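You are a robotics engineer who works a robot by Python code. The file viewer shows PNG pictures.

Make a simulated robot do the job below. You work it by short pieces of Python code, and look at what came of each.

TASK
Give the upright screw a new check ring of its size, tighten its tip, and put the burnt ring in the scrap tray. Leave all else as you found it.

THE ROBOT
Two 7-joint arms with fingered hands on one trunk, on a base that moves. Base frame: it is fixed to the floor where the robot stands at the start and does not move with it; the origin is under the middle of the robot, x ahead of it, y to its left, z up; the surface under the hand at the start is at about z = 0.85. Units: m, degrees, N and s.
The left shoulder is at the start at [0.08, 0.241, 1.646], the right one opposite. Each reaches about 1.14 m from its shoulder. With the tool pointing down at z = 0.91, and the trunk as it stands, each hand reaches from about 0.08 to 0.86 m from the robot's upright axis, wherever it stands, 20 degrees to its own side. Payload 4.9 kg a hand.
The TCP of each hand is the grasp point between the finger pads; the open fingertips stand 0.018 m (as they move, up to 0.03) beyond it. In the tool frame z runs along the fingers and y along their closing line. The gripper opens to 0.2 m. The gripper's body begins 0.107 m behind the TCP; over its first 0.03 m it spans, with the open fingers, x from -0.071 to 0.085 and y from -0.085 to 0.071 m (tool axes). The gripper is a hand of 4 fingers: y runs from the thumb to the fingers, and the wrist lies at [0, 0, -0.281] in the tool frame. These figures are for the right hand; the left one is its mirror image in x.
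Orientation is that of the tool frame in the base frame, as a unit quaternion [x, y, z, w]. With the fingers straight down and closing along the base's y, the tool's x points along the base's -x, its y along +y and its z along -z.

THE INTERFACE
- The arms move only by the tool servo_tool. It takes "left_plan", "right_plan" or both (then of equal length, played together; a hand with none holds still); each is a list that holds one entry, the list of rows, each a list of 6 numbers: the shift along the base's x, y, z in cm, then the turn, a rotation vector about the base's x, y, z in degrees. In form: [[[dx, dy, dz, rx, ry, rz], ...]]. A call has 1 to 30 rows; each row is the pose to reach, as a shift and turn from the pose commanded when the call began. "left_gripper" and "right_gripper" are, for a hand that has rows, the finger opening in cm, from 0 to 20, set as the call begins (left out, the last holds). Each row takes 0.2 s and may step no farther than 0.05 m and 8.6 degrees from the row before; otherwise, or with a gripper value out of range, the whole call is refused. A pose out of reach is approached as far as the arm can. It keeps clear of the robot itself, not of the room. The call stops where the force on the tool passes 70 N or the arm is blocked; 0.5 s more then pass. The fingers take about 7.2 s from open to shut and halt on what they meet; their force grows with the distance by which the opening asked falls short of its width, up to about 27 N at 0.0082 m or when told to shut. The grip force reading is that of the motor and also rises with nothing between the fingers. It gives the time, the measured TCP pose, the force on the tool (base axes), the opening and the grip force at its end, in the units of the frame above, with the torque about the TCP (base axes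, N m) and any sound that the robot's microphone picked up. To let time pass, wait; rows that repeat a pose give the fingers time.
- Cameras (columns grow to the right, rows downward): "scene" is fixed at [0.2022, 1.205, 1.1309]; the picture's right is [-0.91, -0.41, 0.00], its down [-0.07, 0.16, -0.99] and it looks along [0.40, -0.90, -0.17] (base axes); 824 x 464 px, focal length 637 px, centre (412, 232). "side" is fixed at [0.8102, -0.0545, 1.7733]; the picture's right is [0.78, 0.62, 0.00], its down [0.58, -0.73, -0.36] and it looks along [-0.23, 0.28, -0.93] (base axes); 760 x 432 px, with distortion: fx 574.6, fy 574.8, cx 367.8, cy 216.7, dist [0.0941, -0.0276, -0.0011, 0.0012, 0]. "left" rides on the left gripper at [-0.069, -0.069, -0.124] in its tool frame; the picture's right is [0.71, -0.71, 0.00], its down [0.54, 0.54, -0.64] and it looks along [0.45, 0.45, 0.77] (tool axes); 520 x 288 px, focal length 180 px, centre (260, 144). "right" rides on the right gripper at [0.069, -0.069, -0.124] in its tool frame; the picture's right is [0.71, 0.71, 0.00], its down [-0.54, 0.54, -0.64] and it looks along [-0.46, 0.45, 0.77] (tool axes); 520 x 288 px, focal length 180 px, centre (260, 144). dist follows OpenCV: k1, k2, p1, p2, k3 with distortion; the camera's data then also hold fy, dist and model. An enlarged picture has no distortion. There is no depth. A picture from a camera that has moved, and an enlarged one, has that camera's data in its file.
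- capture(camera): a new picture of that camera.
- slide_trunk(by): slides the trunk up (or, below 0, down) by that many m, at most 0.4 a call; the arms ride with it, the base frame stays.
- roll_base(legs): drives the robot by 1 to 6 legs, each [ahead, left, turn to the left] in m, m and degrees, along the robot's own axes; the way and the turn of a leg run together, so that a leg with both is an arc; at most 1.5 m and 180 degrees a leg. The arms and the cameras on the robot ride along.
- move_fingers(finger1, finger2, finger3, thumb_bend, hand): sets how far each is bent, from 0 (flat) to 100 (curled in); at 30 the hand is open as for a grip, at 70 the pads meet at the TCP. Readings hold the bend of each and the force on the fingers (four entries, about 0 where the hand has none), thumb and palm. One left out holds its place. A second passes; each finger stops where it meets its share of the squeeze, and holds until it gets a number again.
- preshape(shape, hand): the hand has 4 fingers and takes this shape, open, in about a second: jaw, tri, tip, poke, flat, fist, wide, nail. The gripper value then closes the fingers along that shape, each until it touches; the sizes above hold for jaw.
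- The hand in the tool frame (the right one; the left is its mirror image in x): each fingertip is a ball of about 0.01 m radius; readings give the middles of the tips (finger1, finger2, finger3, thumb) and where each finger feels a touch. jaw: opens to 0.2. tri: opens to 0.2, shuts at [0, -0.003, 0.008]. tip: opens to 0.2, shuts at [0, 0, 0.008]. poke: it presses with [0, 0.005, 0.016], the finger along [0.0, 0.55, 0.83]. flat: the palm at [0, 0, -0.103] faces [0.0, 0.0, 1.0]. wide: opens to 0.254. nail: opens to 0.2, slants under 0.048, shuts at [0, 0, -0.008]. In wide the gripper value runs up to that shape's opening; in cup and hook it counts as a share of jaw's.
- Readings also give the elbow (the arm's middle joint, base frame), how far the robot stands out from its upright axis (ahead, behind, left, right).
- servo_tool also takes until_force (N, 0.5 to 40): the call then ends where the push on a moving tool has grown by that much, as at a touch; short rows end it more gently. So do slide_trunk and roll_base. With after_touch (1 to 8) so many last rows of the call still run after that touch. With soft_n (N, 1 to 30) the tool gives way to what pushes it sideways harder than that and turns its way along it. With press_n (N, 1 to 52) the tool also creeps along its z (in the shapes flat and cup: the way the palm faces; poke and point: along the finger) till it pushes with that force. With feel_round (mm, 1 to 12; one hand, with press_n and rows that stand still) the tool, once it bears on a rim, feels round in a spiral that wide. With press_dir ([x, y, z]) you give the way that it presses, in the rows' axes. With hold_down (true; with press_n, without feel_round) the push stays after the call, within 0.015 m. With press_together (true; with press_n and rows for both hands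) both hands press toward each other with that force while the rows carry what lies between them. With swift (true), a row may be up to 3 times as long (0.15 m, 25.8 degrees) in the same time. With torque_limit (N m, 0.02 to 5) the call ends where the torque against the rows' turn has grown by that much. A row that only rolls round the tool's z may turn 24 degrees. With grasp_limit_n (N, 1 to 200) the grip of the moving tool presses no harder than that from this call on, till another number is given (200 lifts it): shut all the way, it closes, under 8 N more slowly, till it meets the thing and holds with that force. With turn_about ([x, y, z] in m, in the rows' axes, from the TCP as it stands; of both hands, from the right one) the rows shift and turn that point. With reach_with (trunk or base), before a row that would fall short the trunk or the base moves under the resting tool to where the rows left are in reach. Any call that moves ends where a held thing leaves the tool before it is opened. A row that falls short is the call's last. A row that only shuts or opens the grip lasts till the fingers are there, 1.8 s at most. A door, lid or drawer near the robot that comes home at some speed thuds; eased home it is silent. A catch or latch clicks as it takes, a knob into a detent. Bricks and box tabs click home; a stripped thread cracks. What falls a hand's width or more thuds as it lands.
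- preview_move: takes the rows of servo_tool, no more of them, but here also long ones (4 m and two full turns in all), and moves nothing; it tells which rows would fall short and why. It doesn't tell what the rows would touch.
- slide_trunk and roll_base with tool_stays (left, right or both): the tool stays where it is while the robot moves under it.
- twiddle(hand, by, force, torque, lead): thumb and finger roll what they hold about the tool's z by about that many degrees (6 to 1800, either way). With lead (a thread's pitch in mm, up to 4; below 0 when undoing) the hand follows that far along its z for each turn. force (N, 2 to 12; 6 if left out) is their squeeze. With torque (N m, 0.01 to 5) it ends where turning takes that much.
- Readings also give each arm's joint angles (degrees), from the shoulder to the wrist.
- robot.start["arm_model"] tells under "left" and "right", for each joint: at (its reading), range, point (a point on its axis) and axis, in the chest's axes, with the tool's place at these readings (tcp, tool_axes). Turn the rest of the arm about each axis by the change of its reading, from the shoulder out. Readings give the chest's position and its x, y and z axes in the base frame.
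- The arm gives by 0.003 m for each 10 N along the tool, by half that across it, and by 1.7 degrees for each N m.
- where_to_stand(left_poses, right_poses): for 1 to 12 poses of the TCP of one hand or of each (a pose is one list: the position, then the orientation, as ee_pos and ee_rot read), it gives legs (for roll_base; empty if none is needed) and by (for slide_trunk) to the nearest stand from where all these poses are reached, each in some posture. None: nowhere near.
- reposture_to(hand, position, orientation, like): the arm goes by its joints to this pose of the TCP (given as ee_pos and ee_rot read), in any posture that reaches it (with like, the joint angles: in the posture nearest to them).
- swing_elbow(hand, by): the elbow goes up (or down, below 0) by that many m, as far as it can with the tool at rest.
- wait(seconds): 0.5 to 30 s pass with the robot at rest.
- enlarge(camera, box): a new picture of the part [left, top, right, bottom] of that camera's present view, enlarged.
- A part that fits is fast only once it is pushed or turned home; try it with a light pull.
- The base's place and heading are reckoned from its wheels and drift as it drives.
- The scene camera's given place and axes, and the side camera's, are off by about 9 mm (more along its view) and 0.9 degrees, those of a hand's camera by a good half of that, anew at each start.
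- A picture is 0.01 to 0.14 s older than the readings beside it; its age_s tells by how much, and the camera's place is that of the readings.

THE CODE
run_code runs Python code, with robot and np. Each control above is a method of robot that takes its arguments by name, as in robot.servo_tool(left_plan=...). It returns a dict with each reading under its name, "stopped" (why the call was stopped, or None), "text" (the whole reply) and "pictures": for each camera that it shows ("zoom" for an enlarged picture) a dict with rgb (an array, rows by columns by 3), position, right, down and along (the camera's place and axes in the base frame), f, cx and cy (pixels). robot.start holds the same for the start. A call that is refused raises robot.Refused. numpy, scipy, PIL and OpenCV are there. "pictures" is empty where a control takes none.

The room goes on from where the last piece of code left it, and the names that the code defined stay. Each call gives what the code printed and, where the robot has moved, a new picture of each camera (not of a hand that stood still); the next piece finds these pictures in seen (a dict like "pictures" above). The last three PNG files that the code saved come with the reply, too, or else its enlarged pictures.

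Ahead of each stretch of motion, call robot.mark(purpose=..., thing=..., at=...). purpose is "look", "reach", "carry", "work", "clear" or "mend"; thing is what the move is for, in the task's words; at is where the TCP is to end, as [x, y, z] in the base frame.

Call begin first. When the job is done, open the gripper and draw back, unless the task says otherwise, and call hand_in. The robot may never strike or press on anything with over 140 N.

Request:
begin()

```text
The code runs in /workdir/runs/start0.
time_s: 0.0
left_ee_pos: [0.6005, 0.3151, 1.062]
left_ee_rot: [0.0, 1.0, -0.001, -0.001]
left_force: [-1.1, -0.3, -0.9]
left_torque: [0.02, 0.02, -0.01]
left_grip_width: 0.2001
left_grip_force: 0.1
left_shape: jaw
left_bend: [30.0, 30.0, 30.0, 30.0]
left_finger forces: [0.0, 0.0, 0.1, 0.0, 0.0, 0.0]
left_fingertips: [[-0.1097, 0.0, 0.0085], [-0.0003, 0.1101, 0.008], [0.1103, -0.0001, 0.0075], [-0.0001, -0.11, 0.0081]]
left_joint angles: [0.7, 11.3, 8.6, 102.9, -1.8, -113.9, 80.2]
left_elbow: [0.2039, 0.2512, 1.2132]
right_ee_pos: [0.6357, -0.2342, 1.0624]
right_ee_rot: [0.0, 1.0, 0.0, -0.001]
right_force: [0.8, 0.0, -0.3]
right_torque: [-0.01, 0.02, -0.01]
right_grip_width: 0.2002
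right_grip_force: 0.0
right_shape: jaw
right_bend: [30.0, 30.0, 30.0, 30.0]
right_finger forces: [0.1, 0.1, 0.0, 0.1, 0.0, 0.0]
right_fingertips: [[0.1087, -0.0009, 0.0075], [0.0005, 0.1096, 0.0083], [-0.109, 0.0001, 0.0084], [-0.0007, -0.1101, 0.0078]]
right_joint angles: [13.3, 15.3, -16.9, 98.0, 4.8, -112.5, -85.2]
right_elbow: [0.2362, -0.2623, 1.2238]
trunk travel left (down, up): [-0.663, 0.177]
robot x, y, heading: [-0.001, -0.0014, -0.1]
stands out: [0.756, 0.3, 0.435, 0.356]
chest position: [0.0056, 0.0005, 1.6449]
chest axes: [[1.0, 0.0, -0.0037], [0.0, 1.0, -0.0001], [0.0037, 0.0001, 1.0]]
at 0 s; pictures: scene, right, left, side
```

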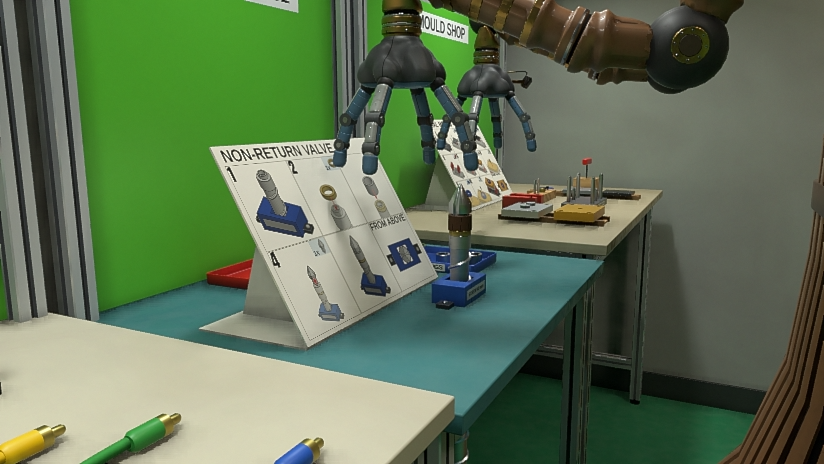

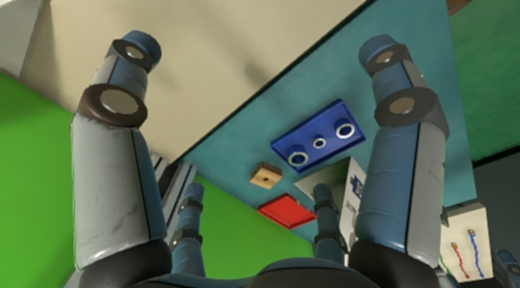

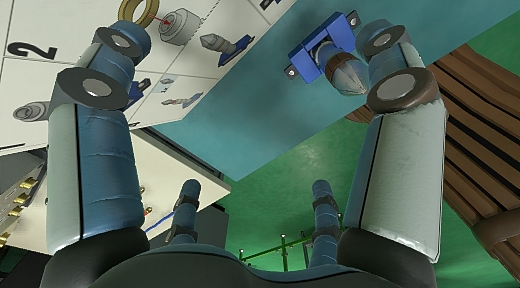

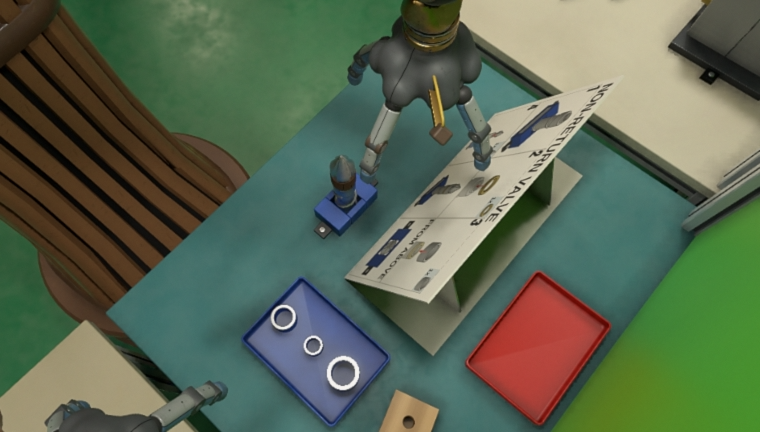

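```python
from PIL import Image
import json
def sv(p,name):
    Image.fromarray(p['rgb']).save(name)
print(robot.start.keys())
for k,p in robot.start['pictures'].items():
    print(k,{kk:(vv if kk!='rgb' else vv.shape) for kk,vv in p.items()})
r=robot.enlarge(camera='scene',box=[200,130,450,360]); sv(r['pictures']['zoom'],'a.png'); print({kk:(vv if kk!='rgb' else vv.shape) for kk,vv in r['pictures']['zoom'].items()})
r=robot.enlarge(camera='scene',box=[400,170,520,320]); sv(r['pictures']['zoom'],'b.png')
r=robot.enlarge(camera='side',box=[230,270,450,432]); sv(r['pictures']['zoom'],'c.png')
```

```text
dict_keys(['stopped', 'text', 'time_s', 'left_ee_pos', 'left_ee_rot', 'left_force', 'left_torque', 'left_grip_width', 'left_grip_force', 'left_shape', 'left_bend', 'left_finger forces', 'left_fingertips', 'left_joint angles', 'left_elbow', 'right_ee_pos', 'right_ee_rot', 'right_force', 'right_torque', 'right_grip_width', 'right_grip_force', 'right_shape', 'right_bend', 'right_finger forces', 'right_fingertips', 'right_joint angles', 'right_elbow', 'trunk travel left (down, up)', 'robot x, y, heading', 'stands out', 'chest position', 'chest axes', 'pictures', 'arm_model'])
scene {'position': array([0.2022, 1.205 , 1.1309]), 'right': array([-0.914 , -0.4058,  0.    ]), 'down': array([-0.0695,  0.1566, -0.9852]), 'along': array([ 0.3998, -0.9005, -0.1713]), 'f': 637.4, 'cx': 412.0, 'cy': 232.0, 'age_s': 0.056, 'rgb': (464, 824, 3)}
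right {'position': array([ 0.5673, -0.3042,  1.1858]), 'right': array([-7.066e-01,  7.077e-01,  6.000e-04]), 'down': array([0.5426, 0.5413, 0.6423]), 'along': array([ 0.4542,  0.4541, -0.7664]), 'f': 179.5, 'cx': 260.0, 'cy': 144.0, 'age_s': 0.039, 'rgb': (288, 520, 3)}
left {'position': array([0.6702, 0.2446, 1.1862]), 'right': array([-7.071e-01, -7.071e-01, -1.000e-04]), 'down': array([-0.5406,  0.5405,  0.6447]), 'along': array([-0.4557,  0.456 , -0.7645]), 'f': 179.5, 'cx': 260.0, 'cy': 144.0, 'age_s': 0.035, 'rgb': (288, 520, 3)}
side {'position': array([ 0.8102, -0.0545,  1.7733]), 'right': array([0.7813, 0.6241, 0.    ]), 'down': array([ 0.582 , -0.7286, -0.3612]), 'along': array([-0.2254,  0.2822, -0.9325]), 'f': 574.6, 'cx': 367.8, 'cy': 216.7, 'fy': 574.8, 'dist': array([ 0.0941, -0.0276, -0.0011,  0.0012,  0.    ]), 'model': 'radial', 'age_s': 0.029, 'rgb': (432, 760, 3)}
{'position': array([0.2022, 1.205 , 1.1309]), 'right': array([-0.914 , -0.4058,  0.    ]), 'down': array([-0.0695,  0.1566, -0.9852]), 'along': array([ 0.3998, -0.9005, -0.1713]), 'f': 1285.9, 'cx': 587.5, 'cy': 205.8, 'age_s': 0.056, 'rgb': (464, 824, 3)}
at 0 s; pictures: a.png, b.png, c.png
```

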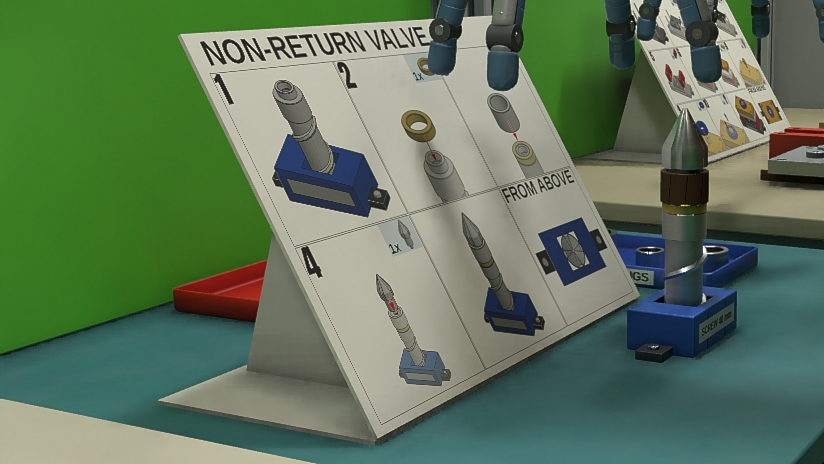

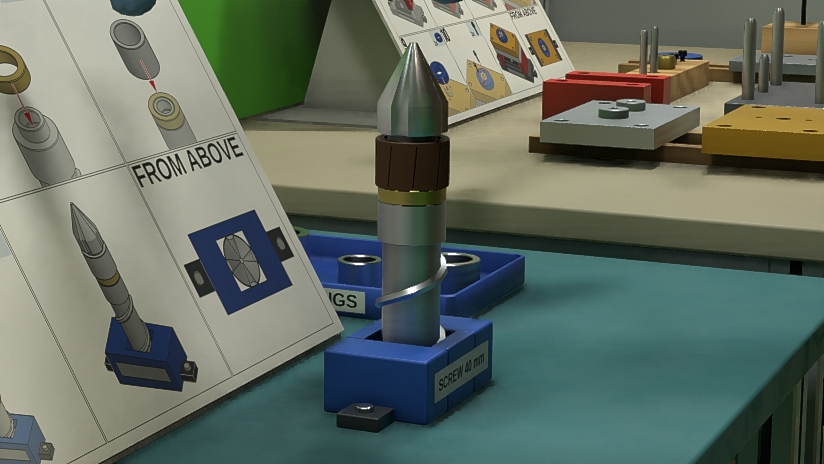

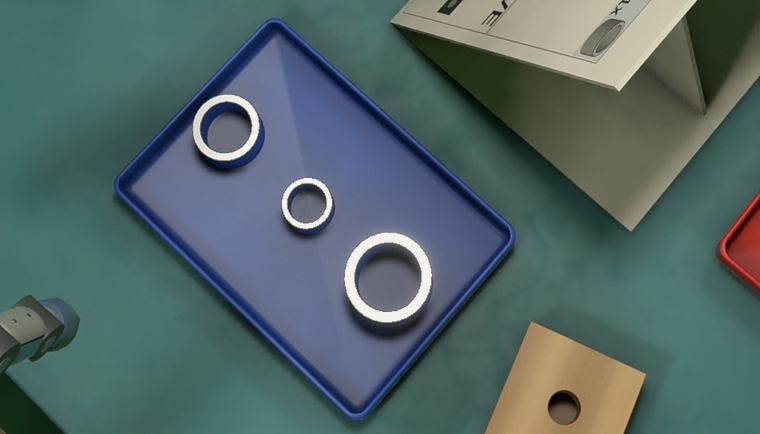

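```python
Z={}
def zoom(cam,box,name):
    r=robot.enlarge(camera=cam,box=box); p=r['pictures']['zoom']; Z[name]=p; sv(p,name+'.png'); return p
zoom('scene',[215,140,345,245],'a')
zoom('scene',[265,225,425,345],'b')
zoom('scene',[430,178,490,258],'c')
```

```text
at 0 s; pictures: a.png, b.png, c.png
```

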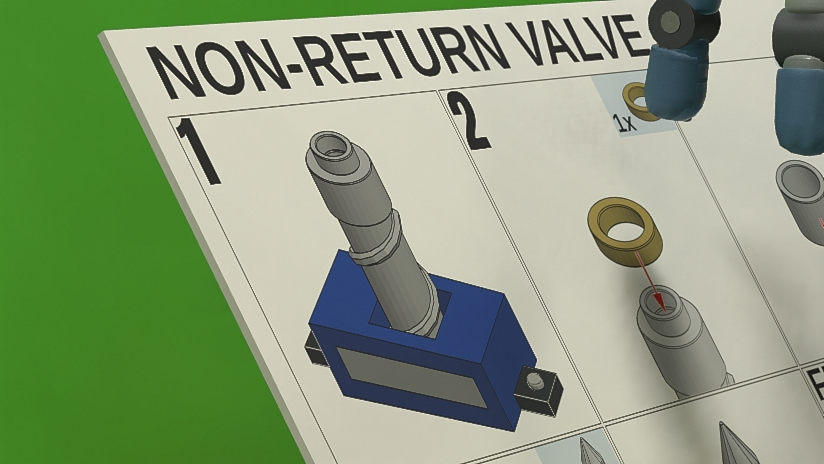

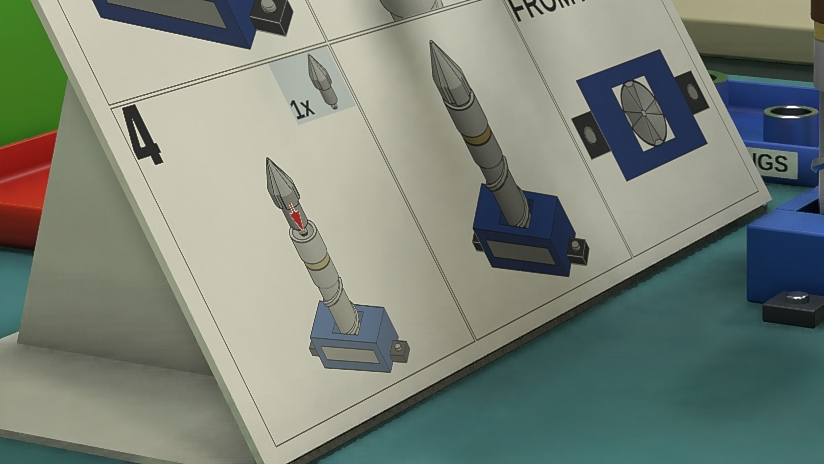

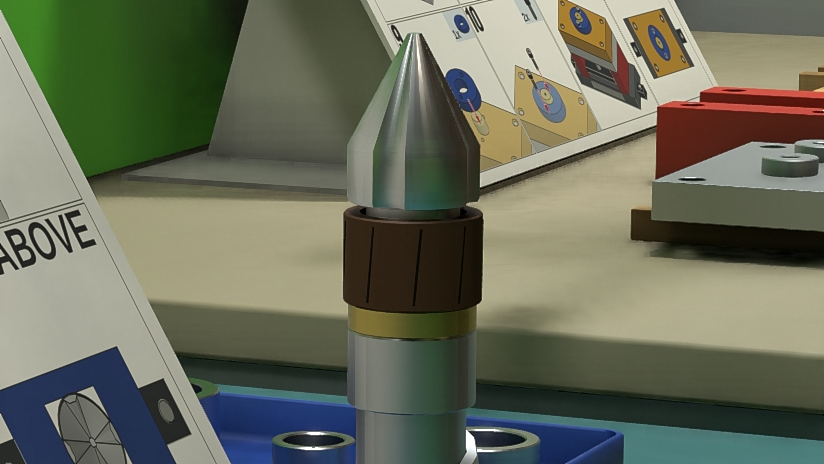

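```python
zoom('side',[290,145,400,245],'d')
zoom('side',[340,70,640,310],'e')
zoom('side',[350,360,478,432],'f')
```

```text
at 0 s; pictures: d.png, e.png, f.png
```

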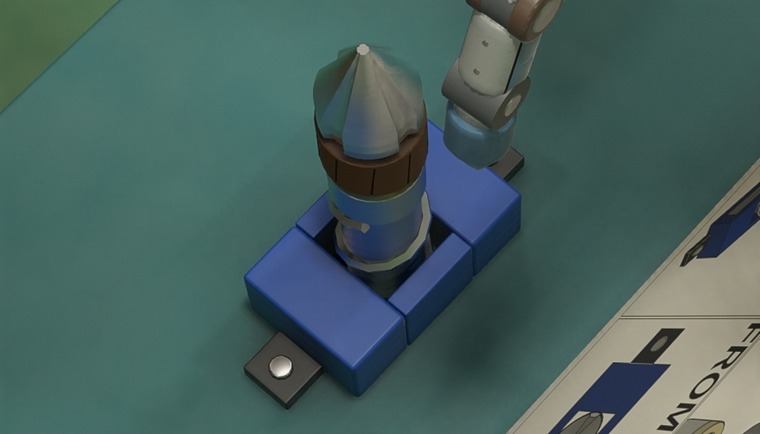

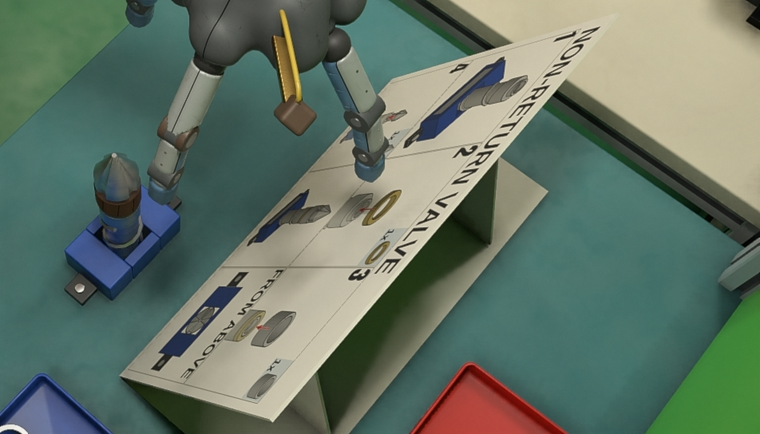

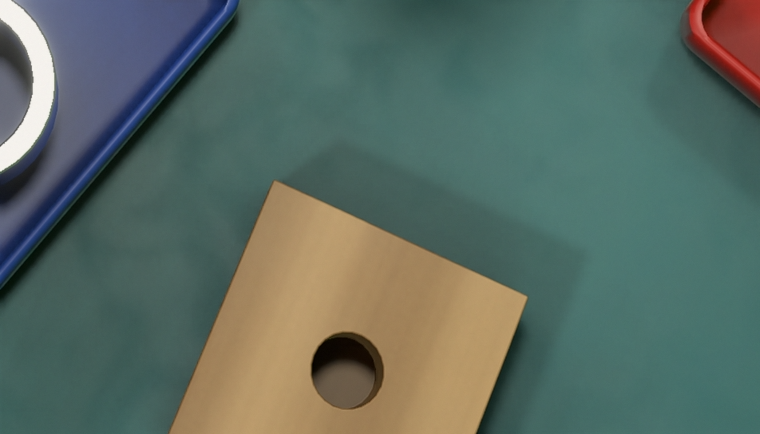

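```python
zoom('left',[270,0,400,110],'g')
zoom('left',[0,0,280,140],'h')
zoom('right',[235,90,385,235],'i')
```

```text
at 0 s; pictures: g.png, h.png, i.png
```

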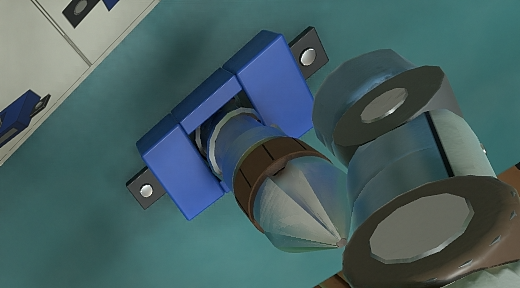

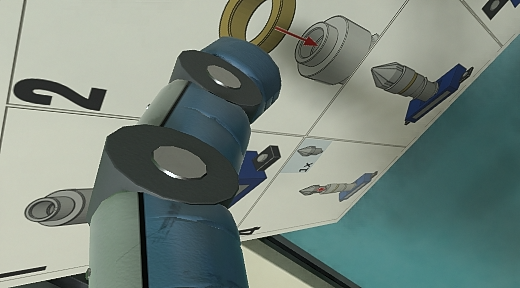

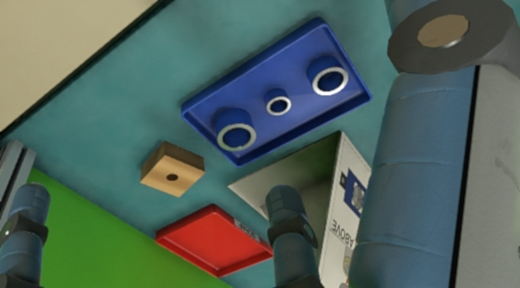

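```python
import cv2
from scipy.spatial.transform import Rotation as Rot
np.set_printoptions(precision=4,suppress=True)
def ray(p,u,v):
    if 'dist' in p and p.get('dist') is not None:
        K=np.array([[p['f'],0,p['cx']],[0,p.get('fy',p['f']),p['cy']],[0,0,1]])
        x,y=cv2.undistortPoints(np.array([[[u,v]]],float),K,np.array(p['dist']))[0,0]
    else:
        x=(u-p['cx'])/p['f']; y=(v-p['cy'])/p['f']
    d=np.array(p['right'])*x+np.array(p['down'])*y+np.array(p['along'])
    return np.array(p['position']),d/np.linalg.norm(d)
def onz(p,u,v,z):
    o,d=ray(p,u,v); return o+d*(z-o[2])/d[2]
def tri(*rs):
    A=np.zeros((3,3));b=np.zeros(3)
    for o,d in rs:
        M=np.eye(3)-np.outer(d,d);A+=M;b+=M@o
    x=np.linalg.solve(A,b)
    return x,[np.linalg.norm((np.eye(3)-np.outer(d,d))@(x-o)) for o,d in rs]
def proj(p,X):
    d=np.array(X)-np.array(p['position'])
    x=d@p['right']/(d@p['along']);y=d@p['down']/(d@p['along'])
    if 'dist' in p and p.get('dist') is not None:
        k1,k2,p1,p2,k3=p['dist'];r2=x*x+y*y;s=1+k1*r2+k2*r2**2+k3*r2**3
        x,y=x*s+2*p1*x*y+p2*(r2+2*x*x),y*s+p1*(r2+2*y*y)+2*p2*x*y
    return np.array([p['cx']+p['f']*x,p['cy']+p.get('fy',p['f'])*y])
for k in Z: print(k,{kk:vv for kk,vv in Z[k].items() if kk in('f','cx','cy','fy','dist')})
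print('apex',tri(ray(Z['c'],414,34),ray(Z['d'],363,49),ray(Z['g'],342,242)))
print('apex sc+side',tri(ray(Z['c'],414,34),ray(Z['d'],363,49)))
print('apex sc+l',tri(ray(Z['c'],414,34),ray(Z['g'],342,242)))
print('apex side+l',tri(ray(Z['d'],363,49),ray(Z['g'],342,242)))
print(robot.start['arm_model'])
print(robot.start['text'])
```

```text
a {'f': 2816.8, 'cx': 995.3, 'cy': 406.6}
b {'f': 2464.7, 'cx': 671.1, 'cy': 27.1}
c {'f': 3697.0, 'cx': 133.6, 'cy': 313.2}
d {'f': 2498.5, 'cx': 479.0, 'cy': 311.1}
e {'f': 1045.5, 'cx': 162.7, 'cy': 264.9}
f {'f': 3441.2, 'cx': 106.2, 'cy': -845.8}
g {'f': 469.9, 'cx': 63.6, 'cy': 377.0}
h {'f': 333.3, 'cx': 482.9, 'cy': 267.4}
i {'f': 356.5, 'cx': 160.7, 'cy': 107.3}
apex (array([0.5478, 0.2227, 1.0291]), [np.float64(0.003978948669374474), np.float64(0.006673413861155017), np.float64(0.003472150984629016)])
apex sc+side (array([0.5474, 0.2204, 1.031 ]), [np.float64(0.0050721718507034394), np.float64(0.005072171850703396)])
apex sc+l (array([0.5514, 0.225 , 1.03  ]), [np.float64(0.0003977069859752829), np.float64(0.0003977069859755555)])
apex side+l (array([0.5378, 0.2241, 1.0138]), [np.float64(0.0018071606487089294), np.float64(0.001807160648709046)])
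{'left': {'at': [0.7, 11.26, 8.55, 102.94, -1.8, -113.92, 80.18], 'range': [[-107.0, 107.0], [-66.0, 124.0], [-147.0, 147.0], [2.0, 147.0], [-164.0, 164.0], [-115.0, 115.0], [-172.0, 172.0]], 'point': [[0.0734, 0.2408, 0.1108], [0.0739, 0.2408, 0.0005], [0.1005, 0.2411, -0.131], [0.2029, 0.2485, -0.4297], [0.3385, 0.2707, -0.4131], [0.5906, 0.3145, -0.2977], [0.5911, 0.3145, -0.3677]], 'axis': [[-0.0037, -0.0001, 1.0], [0.0122, -0.9999, -0.0001], [-0.1989, -0.0025, 0.98], [0.1578, -0.987, 0.0295], [-0.8981, -0.1559, -0.4112], [0.1706, -0.9853, 0.001], [-0.0064, -0.0001, 1.0]], 'slides': [False, False, False, False, False, False, False], 'tcp': [0.5924, 0.3145, -0.5784], 'tool_axes': [[-1.0, 0.0, -0.0064], [0.0, 1.0, 0.0001], [0.0064, 0.0001, -1.0]]}, 'right': {'at': [13.28, 15.32, -16.86, 98.02, 4.75, -112.49, -85.15], 'range': [[-107.0, 107.0], [-66.0, 124.0], [-147.0, 147.0], [2.0, 147.0], [-164.0, 164.0], [-115.0, 115.0], [-172.0, 172.0]], 'point': [[0.0734, -0.2411, 0.1107], [0.0739, -0.2411, 0.0004], [0.1088, -0.2492, -0.1289], [0.2304, -0.2653, -0.4199], [0.3679, -0.257, -0.4066], [0.6256, -0.2351, -0.2975], [0.6261, -0.2351, -0.3675]], 'axis': [[0.0037, 0.0001, -1.0], [-0.2297, -0.9733, -0.001], [0.2607, -0.0606, -0.9635], [0.0523, -0.9957, 0.0767], [0.9182, 0.0781, 0.3884], [0.0846, -0.9964, 0.0004], [0.0065, 0.0001, -1.0]], 'slides': [False, False, False, False, False, False, False], 'tcp': [0.6275, -0.2351, -0.5783], 'tool_axes': [[-1.0, -0.0001, -0.0065], [-0.0001, 1.0, 0.0001], [0.0065, 0.0001, -1.0]]}}
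time_s: 0.0
left_ee_pos: [0.6005, 0.3151, 1.062]
left_ee_rot: [0.0, 1.0, -0.001, -0.001]
left_force: [-1.1, -0.3, -0.9]
left_torque: [0.02, 0.02, -0.01]
left_grip_width: 0.2001
left_grip_force: 0.1
left_shape: jaw
left_bend: [30.0, 30.0, 30.0, 30.0]
left_finger forces: [0.0, 0.0, 0.1, 0.0, 0.0, 0.0]
left_fingertips: [[-0.1097, 0.0, 0.0085], [-0.0003, 0.1101, 0.008], [0.1103, -0.0001, 0.0075], [-0.0001, -0.11, 0.0081]]
left_joint angles: [0.7, 11.3, 8.6, 102.9, -1.8, -113.9, 80.2]
left_elbow: [0.2039, 0.2512, 1.2132]
right_ee_pos: [0.6357, -0.2342, 1.0624]
right_ee_rot: [0.0, 1.0, 0.0, -0.001]
right_force: [0.8, 0.0, -0.3]
right_torque: [-0.01, 0.02, -0.01]
right_grip_width: 0.2002
right_grip_force: 0.0
right_shape: jaw
right_bend: [30.0, 30.0, 30.0, 30.0]
right_finger forces: [0.1, 0.1, 0.0, 0.1, 0.0, 0.0]
right_fingertips: [[0.1087, -0.0009, 0.0075], [0.0005, 0.1096, 0.0083], [-0.109, 0.0001, 0.0084], [-0.0007, -0.1101, 0.0078]]
right_joint angles: [13.3, 15.3, -16.9, 98.0, 4.8, -112.5, -85.2]
right_elbow: [0.2362, -0.2623, 1.2238]
trunk travel left (down, up): [-0.663, 0.177]
robot x, y, heading: [-0.001, -0.0014, -0.1]
stands out: [0.756, 0.3, 0.435, 0.356]
chest position: [0.0056, 0.0005, 1.6449]
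chest axes: [[1.0, 0.0, -0.0037], [0.0, 1.0, -0.0001], [0.0037, 0.0001, 1.0]]
at 0 s; pictures: none, as the robot has not moved
```

```python
S0=robot.start
def tips(r,h):
    R=Rot.from_quat(r[h+'_ee_rot']); return np.array(r[h+'_ee_pos'])+R.apply(np.array(r[h+'_fingertips']))
def overlay(p,pts,name,rad=None,scale=1):
    im=p['rgb'].copy()
    if scale!=1: im=cv2.resize(im,None,fx=scale,fy=scale,interpolation=cv2.INTER_CUBIC)
    for X in pts:
        uv=proj(p,X)*scale
        dep=(np.array(X)-p['position'])@p['along']
        if dep<=0 or np.abs(uv).max()>1e4: continue
        c=(int(round(uv[0])),int(round(uv[1])))
        cv2.drawMarker(im,c,(255,0,0),cv2.MARKER_CROSS,8,1)
        if rad: cv2.circle(im,c,int(rad*p['f']*scale/dep),(255,255,0),1)
    Image.fromarray(im).save(name+'.png')
T=np.vstack([tips(S0,'left'),tips(S0,'right')]);print(T)
p=zoom('scene',[320,95,480,185],'j');overlay(p,T,'j',0.01)
p=zoom('scene',[420,90,560,170],'k');overlay(p,T,'k',0.01)
p=zoom('side',[330,50,530,195],'l');overlay(p,T,'l',0.01)
```

```text
[[ 0.7102  0.3151  1.0533]
 [ 0.6008  0.4252  1.0538]
 [ 0.4902  0.315   1.0547]
 [ 0.6006  0.2051  1.0541]
 [ 0.527  -0.2351  1.0551]
 [ 0.6352 -0.1246  1.0541]
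 [ 0.7447 -0.2341  1.0538]
 [ 0.6364 -0.3443  1.0546]]
at 0 s; pictures: j.png, k.png, l.png
```

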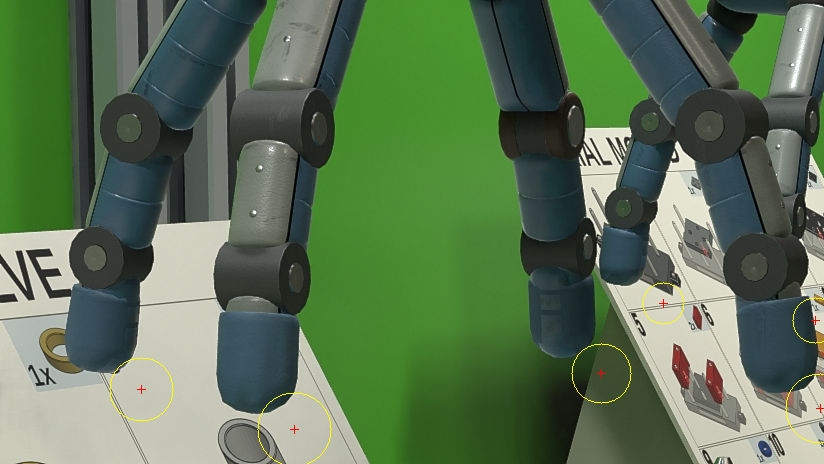

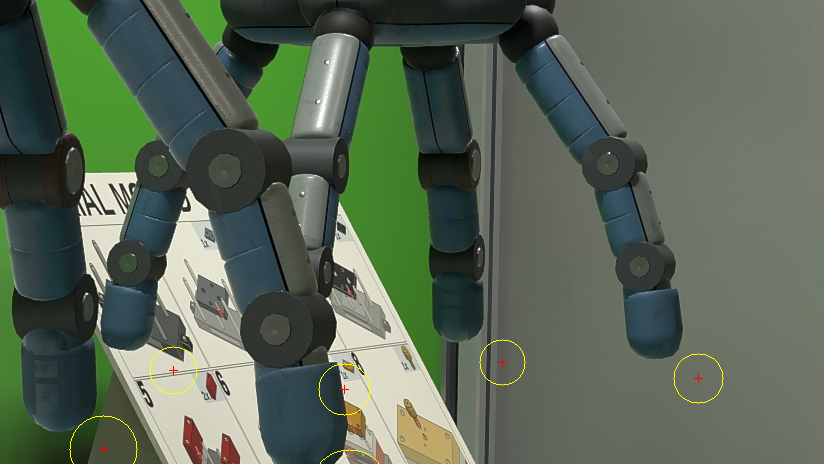

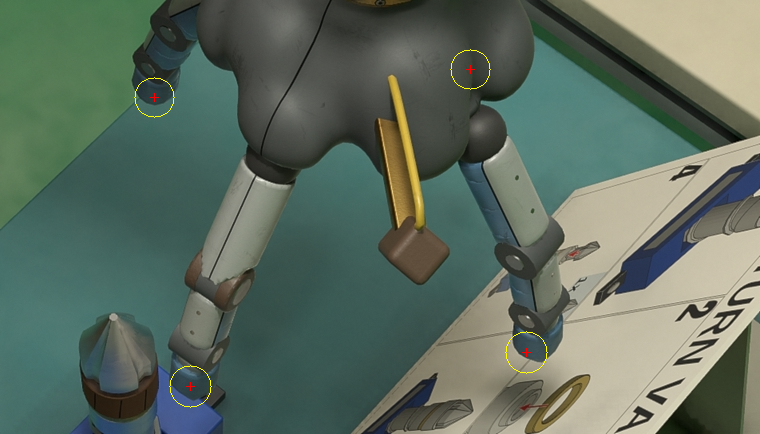

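```python
SZ={'scene':(824,464),'side':(760,432),'left':(520,288),'right':(520,288)}
def zoomat(cam,u,v,mag=6):
    W,H=SZ[cam]; w=W/mag;h=H/mag
    l=min(max(u-w/2,0),W-w);t=min(max(v-h/2,0),H-h)
    return robot.enlarge(camera=cam,box=[int(round(l)),int(round(t)),int(round(l+w)),int(round(t+h))])['pictures']['zoom']
TILES={}
def tiles(cam,full,pts,name,half=90,mag=6,cols=4,up=1.5):
    # pts: dict name->(u,v) in the full picture; tiles centred on them, ticks each 20 px of tile
    out=[]
    for k,(u,v) in pts.items():
        p=zoomat(cam,u,v,mag)
        o,d=ray(full,u,v); c=proj(p,np.array(p['position'])+d)
        M=np.array([[up,0,half*up-c[0]*up],[0,up,half*up-c[1]*up]])
        n=int(2*half*up)
        im=cv2.warpAffine(p['rgb'],M,(n,n),flags=cv2.INTER_CUBIC)
        i=len(out); ox=(i%cols)*n; oy=(i//cols)*n
        q={kk:p[kk] for kk in('position','right','down','along')}
        q['f']=p['f']*up;q['cx']=p['cx']*up+M[0,2]+ox;q['cy']=p['cy']*up+M[1,2]+oy
        TILES[(name,k)]=q
        cv2.putText(im,k,(4,14),cv2.FONT_HERSHEY_SIMPLEX,0.5,(255,255,0),1)
        cv2.drawMarker(im,(n//2,n//2),(255,0,0),cv2.MARKER_CROSS,7,1)
        cv2.rectangle(im,(0,0),(n-1,n-1),(0,0,0),1)
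        out.append(im)
    while len(out)%cols: out.append(np.zeros_like(out[0]))
    im=np.vstack([np.hstack(out[i:i+cols]) for i in range(0,len(out),cols)])
    Image.fromarray(im).save(name+'.png')
P0=S0['pictures']
tiles('scene',P0['scene'],{'bTL':(212,147),'bBL':(307,347),'bBR':(437,277),'bTR':(362,138),'foot':(200,328),'tabFR':(603,261),'boltL':(445,302),'hold':(458,287),'redc':(208,274),'bluec':(496,254),'tabFL':(466,417),'t2':(605,248)},'ts')
tiles('side',P0['side'],{'bTL':(624,76),'bBL':(497,112),'bBR':(346,278),'bTR':(430,303),'foot':(582,176),'footR':(433,354),'tabFR':(107,313),'t2':(86,320),'Lf3':(356,78),'Lth':(368,176),'Lf1':(483,163),'Rf2':(218,391)},'td')
tiles('right',P0['right'],{'bBR':(351,157),'footR':(294,184),'f1':(143,48),'th':(378,52),'f2':(323,192),'f3':(194,192),'ring':(345,130),'hole':(265,179)},'tr')
```

```text
at 0 s; pictures: ts.png, td.png, tr.png
```

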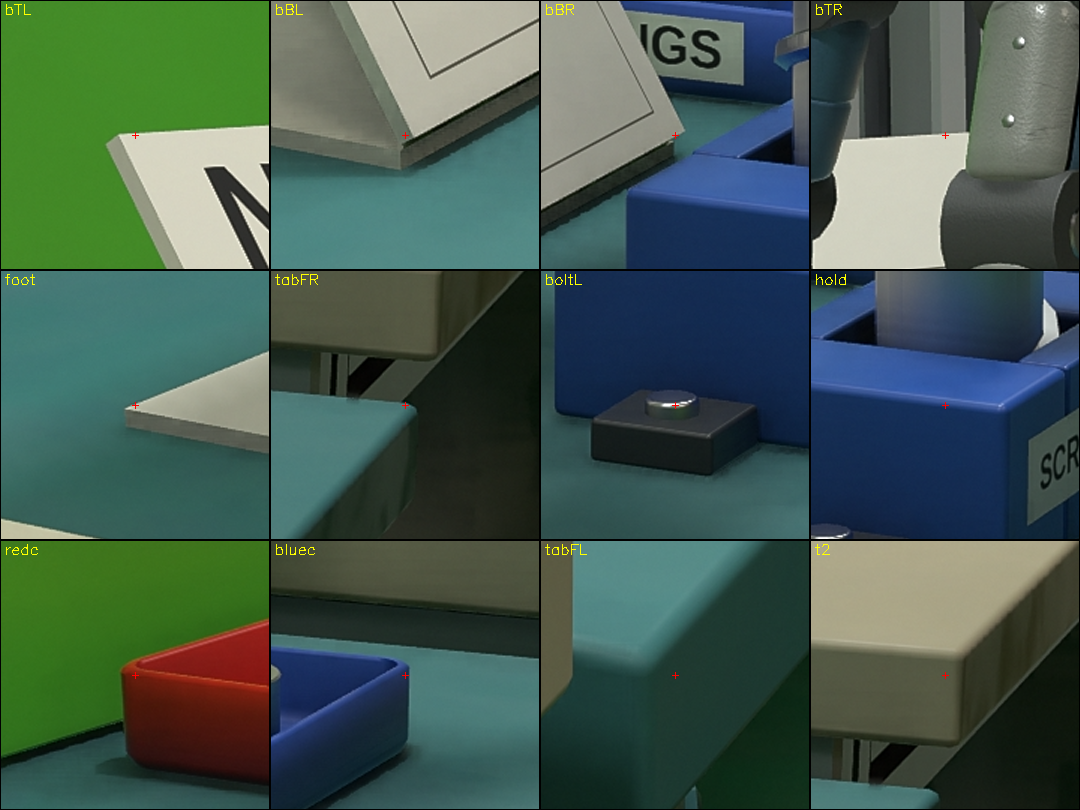

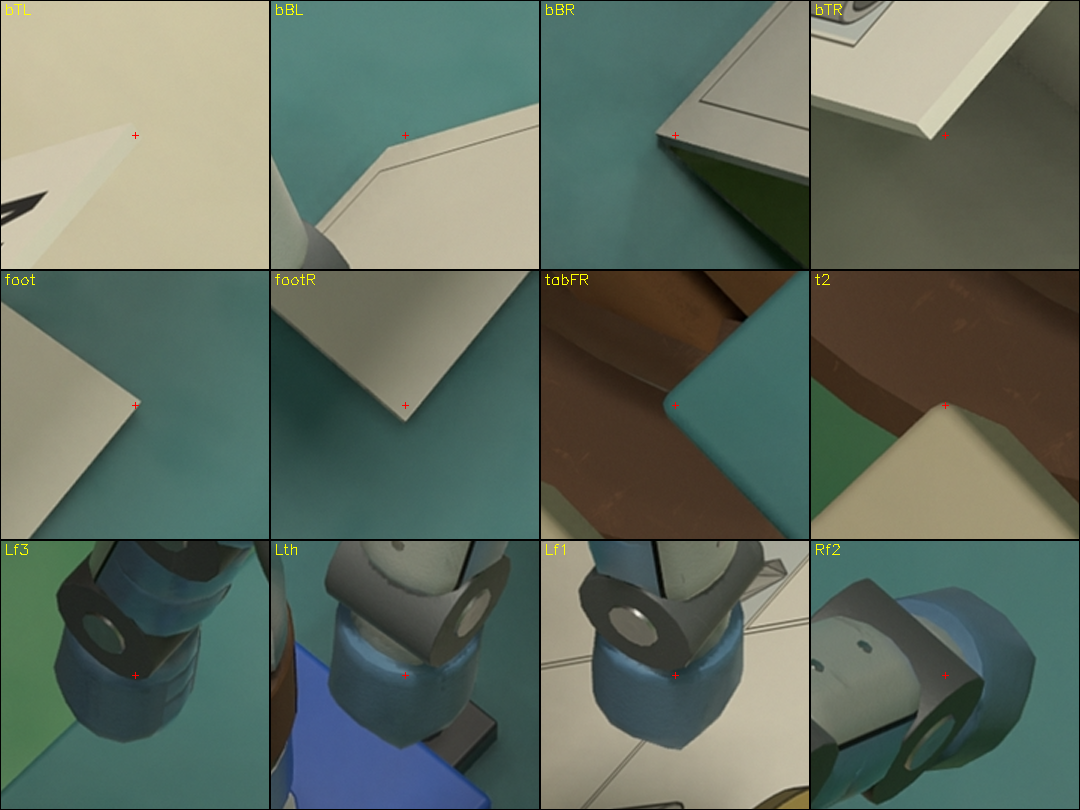

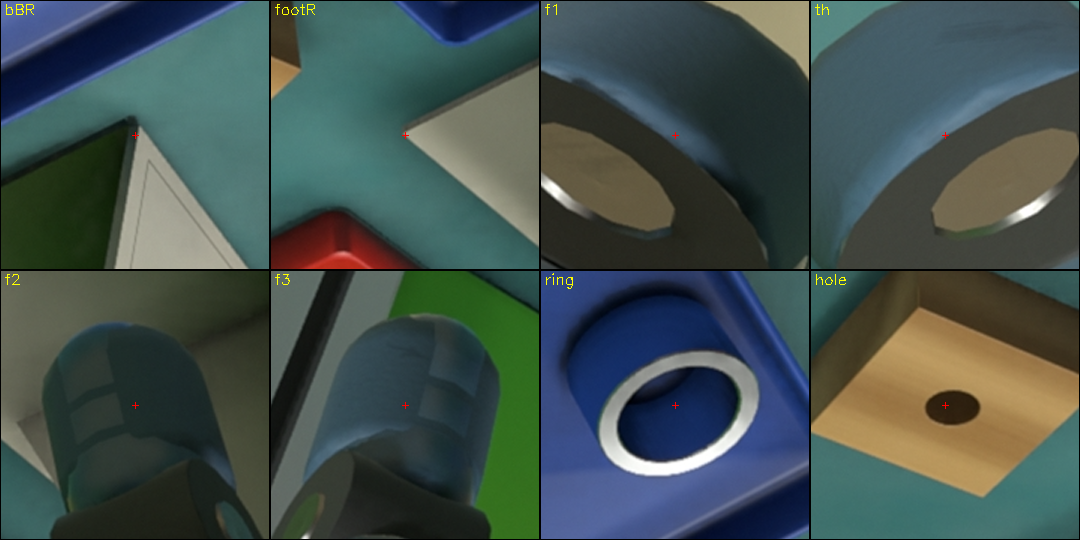

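```python
def tofull(cam,z,u,v,full=None):
    full=full or P0[cam]
    o,d=ray(z,u,v); return proj(full,np.array(full['position'])+d)
g=Z['g']
tiles('left',P0['left'],{'boltL':tofull('left',g,147,190),'boltR':tofull('left',g,308,58),'apex':tofull('left',g,342,242),'bBL':tofull('left',Z['h'],337,222),'hold':tofull('left',g,190,219),'f2':(190,190),'f3':(322,190),'tabFL':(232,182)},'tl')
d=Z['d']
tiles('side',P0['side'],{'boltR':tofull('side',d,281,367),'apex':tofull('side',d,363,49),'ringM':(284,317),'ringS':(313,345),'hole':(409,421),'wood':(396,390),'wood2':(438,410),'ringL':(343,372)},'td2',half=120,up=1.125)
tiles('scene',P0['scene'],{'apex':tofull('scene',Z['c'],414,34),'ringM':tofull('scene',Z['b'],458,260),'ringS':tofull('scene',Z['b'],360,260),'bTR':tofull('scene',Z['j'],252,222)},'ts2')
```

```text
at 0 s; pictures: tl.png, td2.png, ts2.png
```

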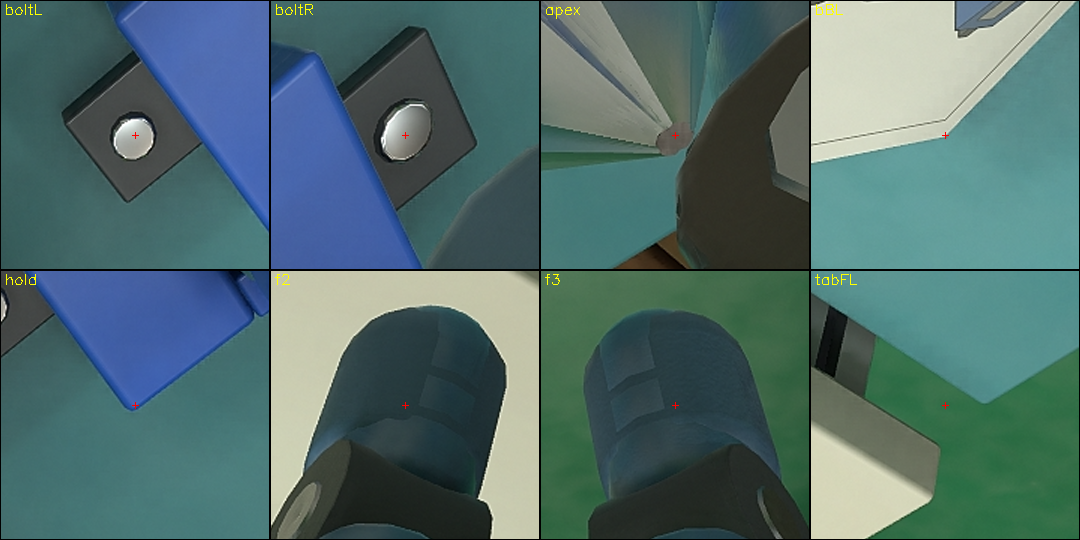

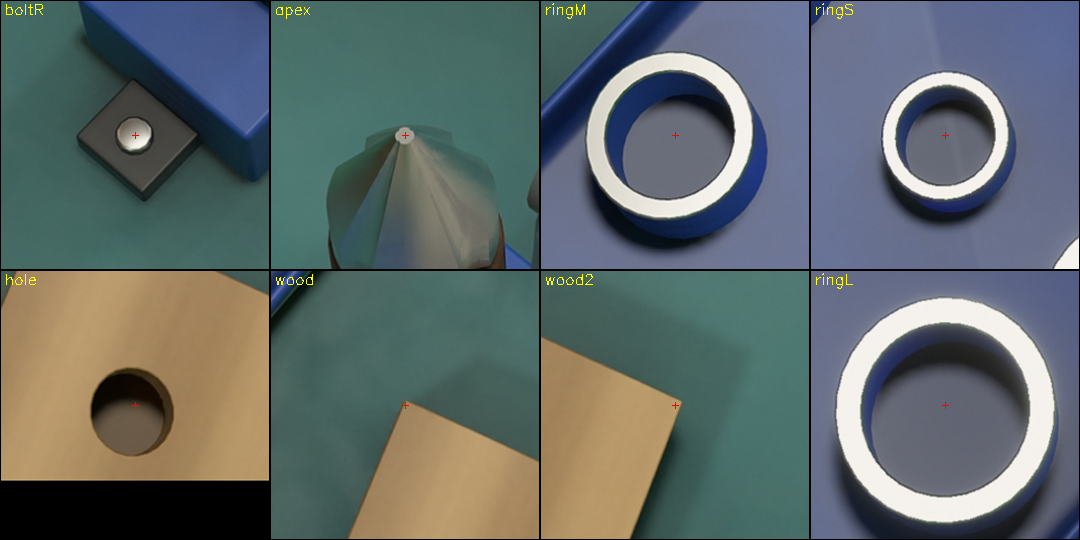

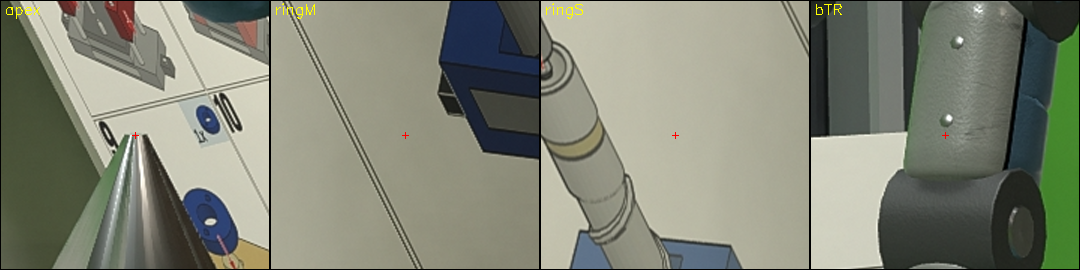

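```python
from scipy.optimize import least_squares
OBS=[]  # (cam, pic, u, v, name or fixed point, sigma_m)
def ob(cam,p,u,v,n,s=0.0005): OBS.append((cam,{k:p[k] for k in p if k!='rgb'},u,v,n,s))
def obt(cam,t,k,u,v,n=None,s=0.0005): ob(cam,TILES[(t,k)],u,v,k if n is None else n,s)
for i,uv in zip([0,1,3,2],[(102,342),(257,377),(562,328),(779,359)]): ob('scene',Z['j'],*uv,T[i],0.001)
for i,uv in zip([6,7,4],[(128,327),(458,320),(654,335)]): ob('scene',Z['k'],*uv,T[i],0.001)
obt('side','td','Lf3',122,682,T[2],0.002);obt('side','td','Lth',401,682,T[3],0.002);obt('side','td','Lf1',668,682,T[0],0.002);obt('side','td','Rf2',965,665,T[5],0.002)
obt('left','tl','f2',425,381,T[1],0.0015);obt('left','tl','f3',665,385,T[2],0.0015)
obt('right','tr','f2',122,398,T[5],0.0015);obt('right','tr','f3',420,389,T[6],0.0015)
for k,uv in {'bTL':(120,134),'bBL':(406,145),'bBR':(685,132),'foot':(126,408),'boltL':(672,397),'hold':(1005,405)}.items(): obt('scene','ts',k,*uv)
obt('scene','ts','tabFR',417,403,s=.0015);obt('scene','ts','tabFL',645,655,s=.0015);obt('scene','ts','t2',962,651,s=.0015)
obt('scene','ts2','apex',137,135)
for k,uv in {'bTL':(133,122),'bBL':(388,147),'bBR':(656,133),'foot':(141,402),'footR':(405,420),'bTR':(917,122)}.items(): obt('side','td',k,*uv)
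obt('side','td','tabFR',661,403,s=.0015);obt('side','td','t2',942,398,s=.0015)
for k,uv in {'boltR':(135,134),'apex':(405,135),'ringM':(669.5,135),'ringS':(946,135.5),'ringL':(945,409),'hole':(132,412),'wood':(406,401),'wood2':(682,402)}.items(): obt('side','td2',k,*uv)
for k,uv in {'boltL':(134,138),'boltR':(406,132),'apex':(675,138),'bBL':(947,135),'hold':(131,410)}.items(): obt('left','tl',k,*uv)
obt('left','tl','tabFL',985,406,s=.0015)
obt('right','tr','bBR',139,126);obt('right','tr','footR',404,132);obt('right','tr','ring',679,413,'ringM');obt('right','tr','hole',953,408)
ob('right',Z['i'],279,105,'ringS',0.001);ob('right',Z['i'],237,137,'ringL',0.001)
CAMS=['scene','side','left','right']
CAL={c:np.zeros(6) for c in CAMS}
def fix(cam,p,cal=None):
    x=(cal or CAL)[cam]; B=np.array([p['right'],p['down'],p['along']]).T
    B2=B@Rot.from_rotvec(x[3:]).as_matrix()
    q=dict(p);q['position']=np.array(p['position'])+B@x[:3];q['right'],q['down'],q['along']=B2.T
    return q
PTS={}
def bundle(extra=None,verbose=True):
    names=sorted({o[4] for o in OBS if isinstance(o[4],str)})
    names=[n for n in names if sum(1 for o in OBS if isinstance(o[4],str) and o[4]==n)>1]
    X0=[tri(*[ray(fix(o[0],o[1]),o[2],o[3]) for o in OBS if isinstance(o[4],str) and o[4]==n])[0] for n in names]
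    use=[o for o in OBS if not isinstance(o[4],str) or o[4] in names]
    def res(x):
        cal={c:x[6*i:6*i+6] for i,c in enumerate(CAMS)};X={n:x[24+3*i:27+3*i] for i,n in enumerate(names)}
        r=[]
        for cam,p,u,v,n,s in use:
            q=fix(cam,p,cal);P=X[n] if isinstance(n,str) else n
            dep=(P-q['position'])@q['along']
            r+=list((proj(q,P)-[u,v])/q['f']*dep/s)
        for c in CAMS:
            k=1 if c in('scene','side') else .55
            r+=list(cal[c][:3]/(np.array([.006,.006,.010])*k))+list(cal[c][3:]/(np.radians(.7)*k))
        for a,b in[('boltL','boltR'),('bBL','bBR'),('foot','footR'),('tabFL','tabFR')]: r.append((X[a][2]-X[b][2])/0.0005)
        if extra: r+=extra(X)
        return np.array(r)
    s=least_squares(res,np.concatenate([CAL[c] for c in CAMS]+X0),x_scale=0.01,loss='soft_l1')
    for i,c in enumerate(CAMS): CAL[c]=s.x[6*i:6*i+6]; print(c,CAL[c][:3],np.degrees(CAL[c][3:]))
    C=np.linalg.inv(s.jac.T@s.jac)
    for i,n in enumerate(names): PTS[n]=s.x[24+3*i:27+3*i]; print(n,PTS[n],np.sqrt(np.diag(C))[24+3*i:27+3*i])
    r=res(s.x)
    if verbose:
        for i,o in enumerate(use):
            if np.abs(r[2*i:2*i+2]).max()>1: print(' res',o[0],o[4],r[2*i:2*i+2]*o[5])
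bundle()
```

```text
scene [ 0.0015  0.0077 -0.0053] [-0.3981  0.5747  0.1277]
side [0.0003 0.0027 0.0096] [-0.1603 -0.2724  0.5516]
left [ 0.0039 -0.0015 -0.0035] [ 0.149  -0.1143  0.149 ]
right [ 0.0006 -0.007  -0.0071] [ 0.213   0.5769 -0.472 ]
apex [0.5393 0.2183 1.0154] [0.0007 0.001  0.0007]
bBL [0.6404 0.5326 0.825 ] [0.0013 0.0019 0.0011]
bBR [0.6178 0.1138 0.8255] [0.001  0.0013 0.0011]
bTL [0.7902 0.5242 1.0843] [0.0013 0.0018 0.001 ]
boltL [0.5427 0.2799 0.8317] [0.001  0.0013 0.001 ]
boltR [0.5354 0.1563 0.8317] [0.0011 0.0013 0.0011]
foot [0.8322 0.5212 0.8225] [0.0014 0.0019 0.0013]
footR [0.8092 0.1032 0.8225] [0.0012 0.0014 0.0014]
hold [0.513  0.2689 0.8555] [0.001  0.0012 0.001 ]
hole [ 0.8364 -0.0015  0.8498] [0.0013 0.0014 0.0016]
ringL [ 0.7162 -0.0074  0.8552] [0.0011 0.0014 0.0018]
ringM [0.5868 0.0003 0.8499] [0.001  0.0014 0.0015]
ringS [ 0.6513 -0.0034  0.8415] [0.0011 0.0014 0.0018]
t2 [ 0.3461 -0.1904  0.8516] [0.0016 0.0025 0.0019]
tabFL [0.3937 0.6259 0.8215] [0.0021 0.0029 0.0015]
tabFR [ 0.3474 -0.169   0.8215] [0.0016 0.0024 0.0016]
 res scene [ 0.7447 -0.2341  1.0538] [0.0011 0.    ]
 res side [0.6006 0.2051 1.0541] [ 0.0014 -0.0021]
 res side [ 0.6352 -0.1246  1.0541] [-0.0025  0.003 ]
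 res scene bBL [ 0.0006 -0.0003]
at 0 s; pictures: none, as the robot has not moved
```

```python
AX=np.array([0.5392,0.2182])
def onaxis(cam,p,u,v,ax=None):
    ax=AX if ax is None else ax
    o,d=ray(fix(cam,p),u,v); n=np.r_[ax-o[:2],0];n/=np.linalg.norm(n)
    t=((np.r_[ax,0]-o)@n)/(d@n);X=o+t*d; s=np.array([n[1],-n[0],0])
    return round((X-np.r_[ax,0])@s,4),round(X[2],4)
c=Z['c']
for n,uv in {'coneL':(347,143),'coneR':(480,143),'tipbotL':(347,200),'tipbotR':(480,200),'ringtopL':(343,213),'ringtopR':(484,213),'ringbotL':(344,300),'ringbotR':(482,300),'seatbotL':(348,330),'seatbotR':(476,330),'bodyL':(348,403),'bodyR':(476,403),'shankL':(365,212),'shankR':(461,212)}.items(): print(n,onaxis('scene',c,*uv))
for n,(a,b,c_,d_,v) in {'ringM':(586,753,605,735,135),'ringS':(882,1010,896,996,135),'ringL':(836,1055,861,1030,409)}.items():
    q=fix('side',TILES[('td2',n)]);z=PTS[n][2]
    print(n,np.linalg.norm(onz(q,a,v,z)-onz(q,b,v,z)),np.linalg.norm(onz(q,c_,v,z)-onz(q,d_,v,z)))
q=fix('side',P0['side'])
print('red',[onz(q,*uv,0.845) for uv in[(539,270),(612,325),(540,426),(466,364)]])
print('blue',[onz(q,*uv,0.845) for uv in[(302,277),(390,358),(332,427),(242,340)]])
print('bTR',onz(fix('side',TILES[('td','bTR')]),917,122,1.0843))
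p=zoomat('scene',460,212,7);sv(p,'a.png');Z['scr0']=p
p=zoomat('side',343,178,8);sv(p,'b.png');Z['scr0s']=p
p=zoomat('right',295,210,6);sv(p,'c.png')
```

```text
coneL (np.float64(-0.0193), np.float64(0.984))
coneR (np.float64(0.0185), np.float64(0.9844))
tipbotL (np.float64(-0.0192), np.float64(0.9675))
tipbotR (np.float64(0.0188), np.float64(0.9679))
ringtopL (np.float64(-0.0203), np.float64(0.9638))
ringtopR (np.float64(0.02), np.float64(0.9642))
ringbotL (np.float64(-0.0197), np.float64(0.9384))
ringbotR (np.float64(0.0198), np.float64(0.939))
seatbotL (np.float64(-0.0185), np.float64(0.9297))
seatbotR (np.float64(0.0182), np.float64(0.9302))
bodyL (np.float64(-0.0183), np.float64(0.9082))
bodyR (np.float64(0.0186), np.float64(0.9088))
shankL (np.float64(-0.014), np.float64(0.9641))
shankR (np.float64(0.0134), np.float64(0.9644))
ringM 0.0392741708431589 0.030572645385882318
ringS 0.0297664889626632 0.02325506935488941
ringL 0.04929989137096218 0.03804420770233691
red [array([0.8642, 0.318 , 0.845 ]), array([0.9989, 0.3115, 0.845 ]), array([0.9903, 0.1155, 0.845 ]), array([0.8562, 0.1209, 0.845 ])]
blue [array([0.5665, 0.069 , 0.845 ]), array([0.7589, 0.0552, 0.845 ]), array([ 0.7512, -0.0771,  0.845 ]), array([ 0.5586, -0.0662,  0.845 ])]
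bTR [0.767  0.1062 1.0843]
at 0 s; pictures: a.png, b.png, c.png
```

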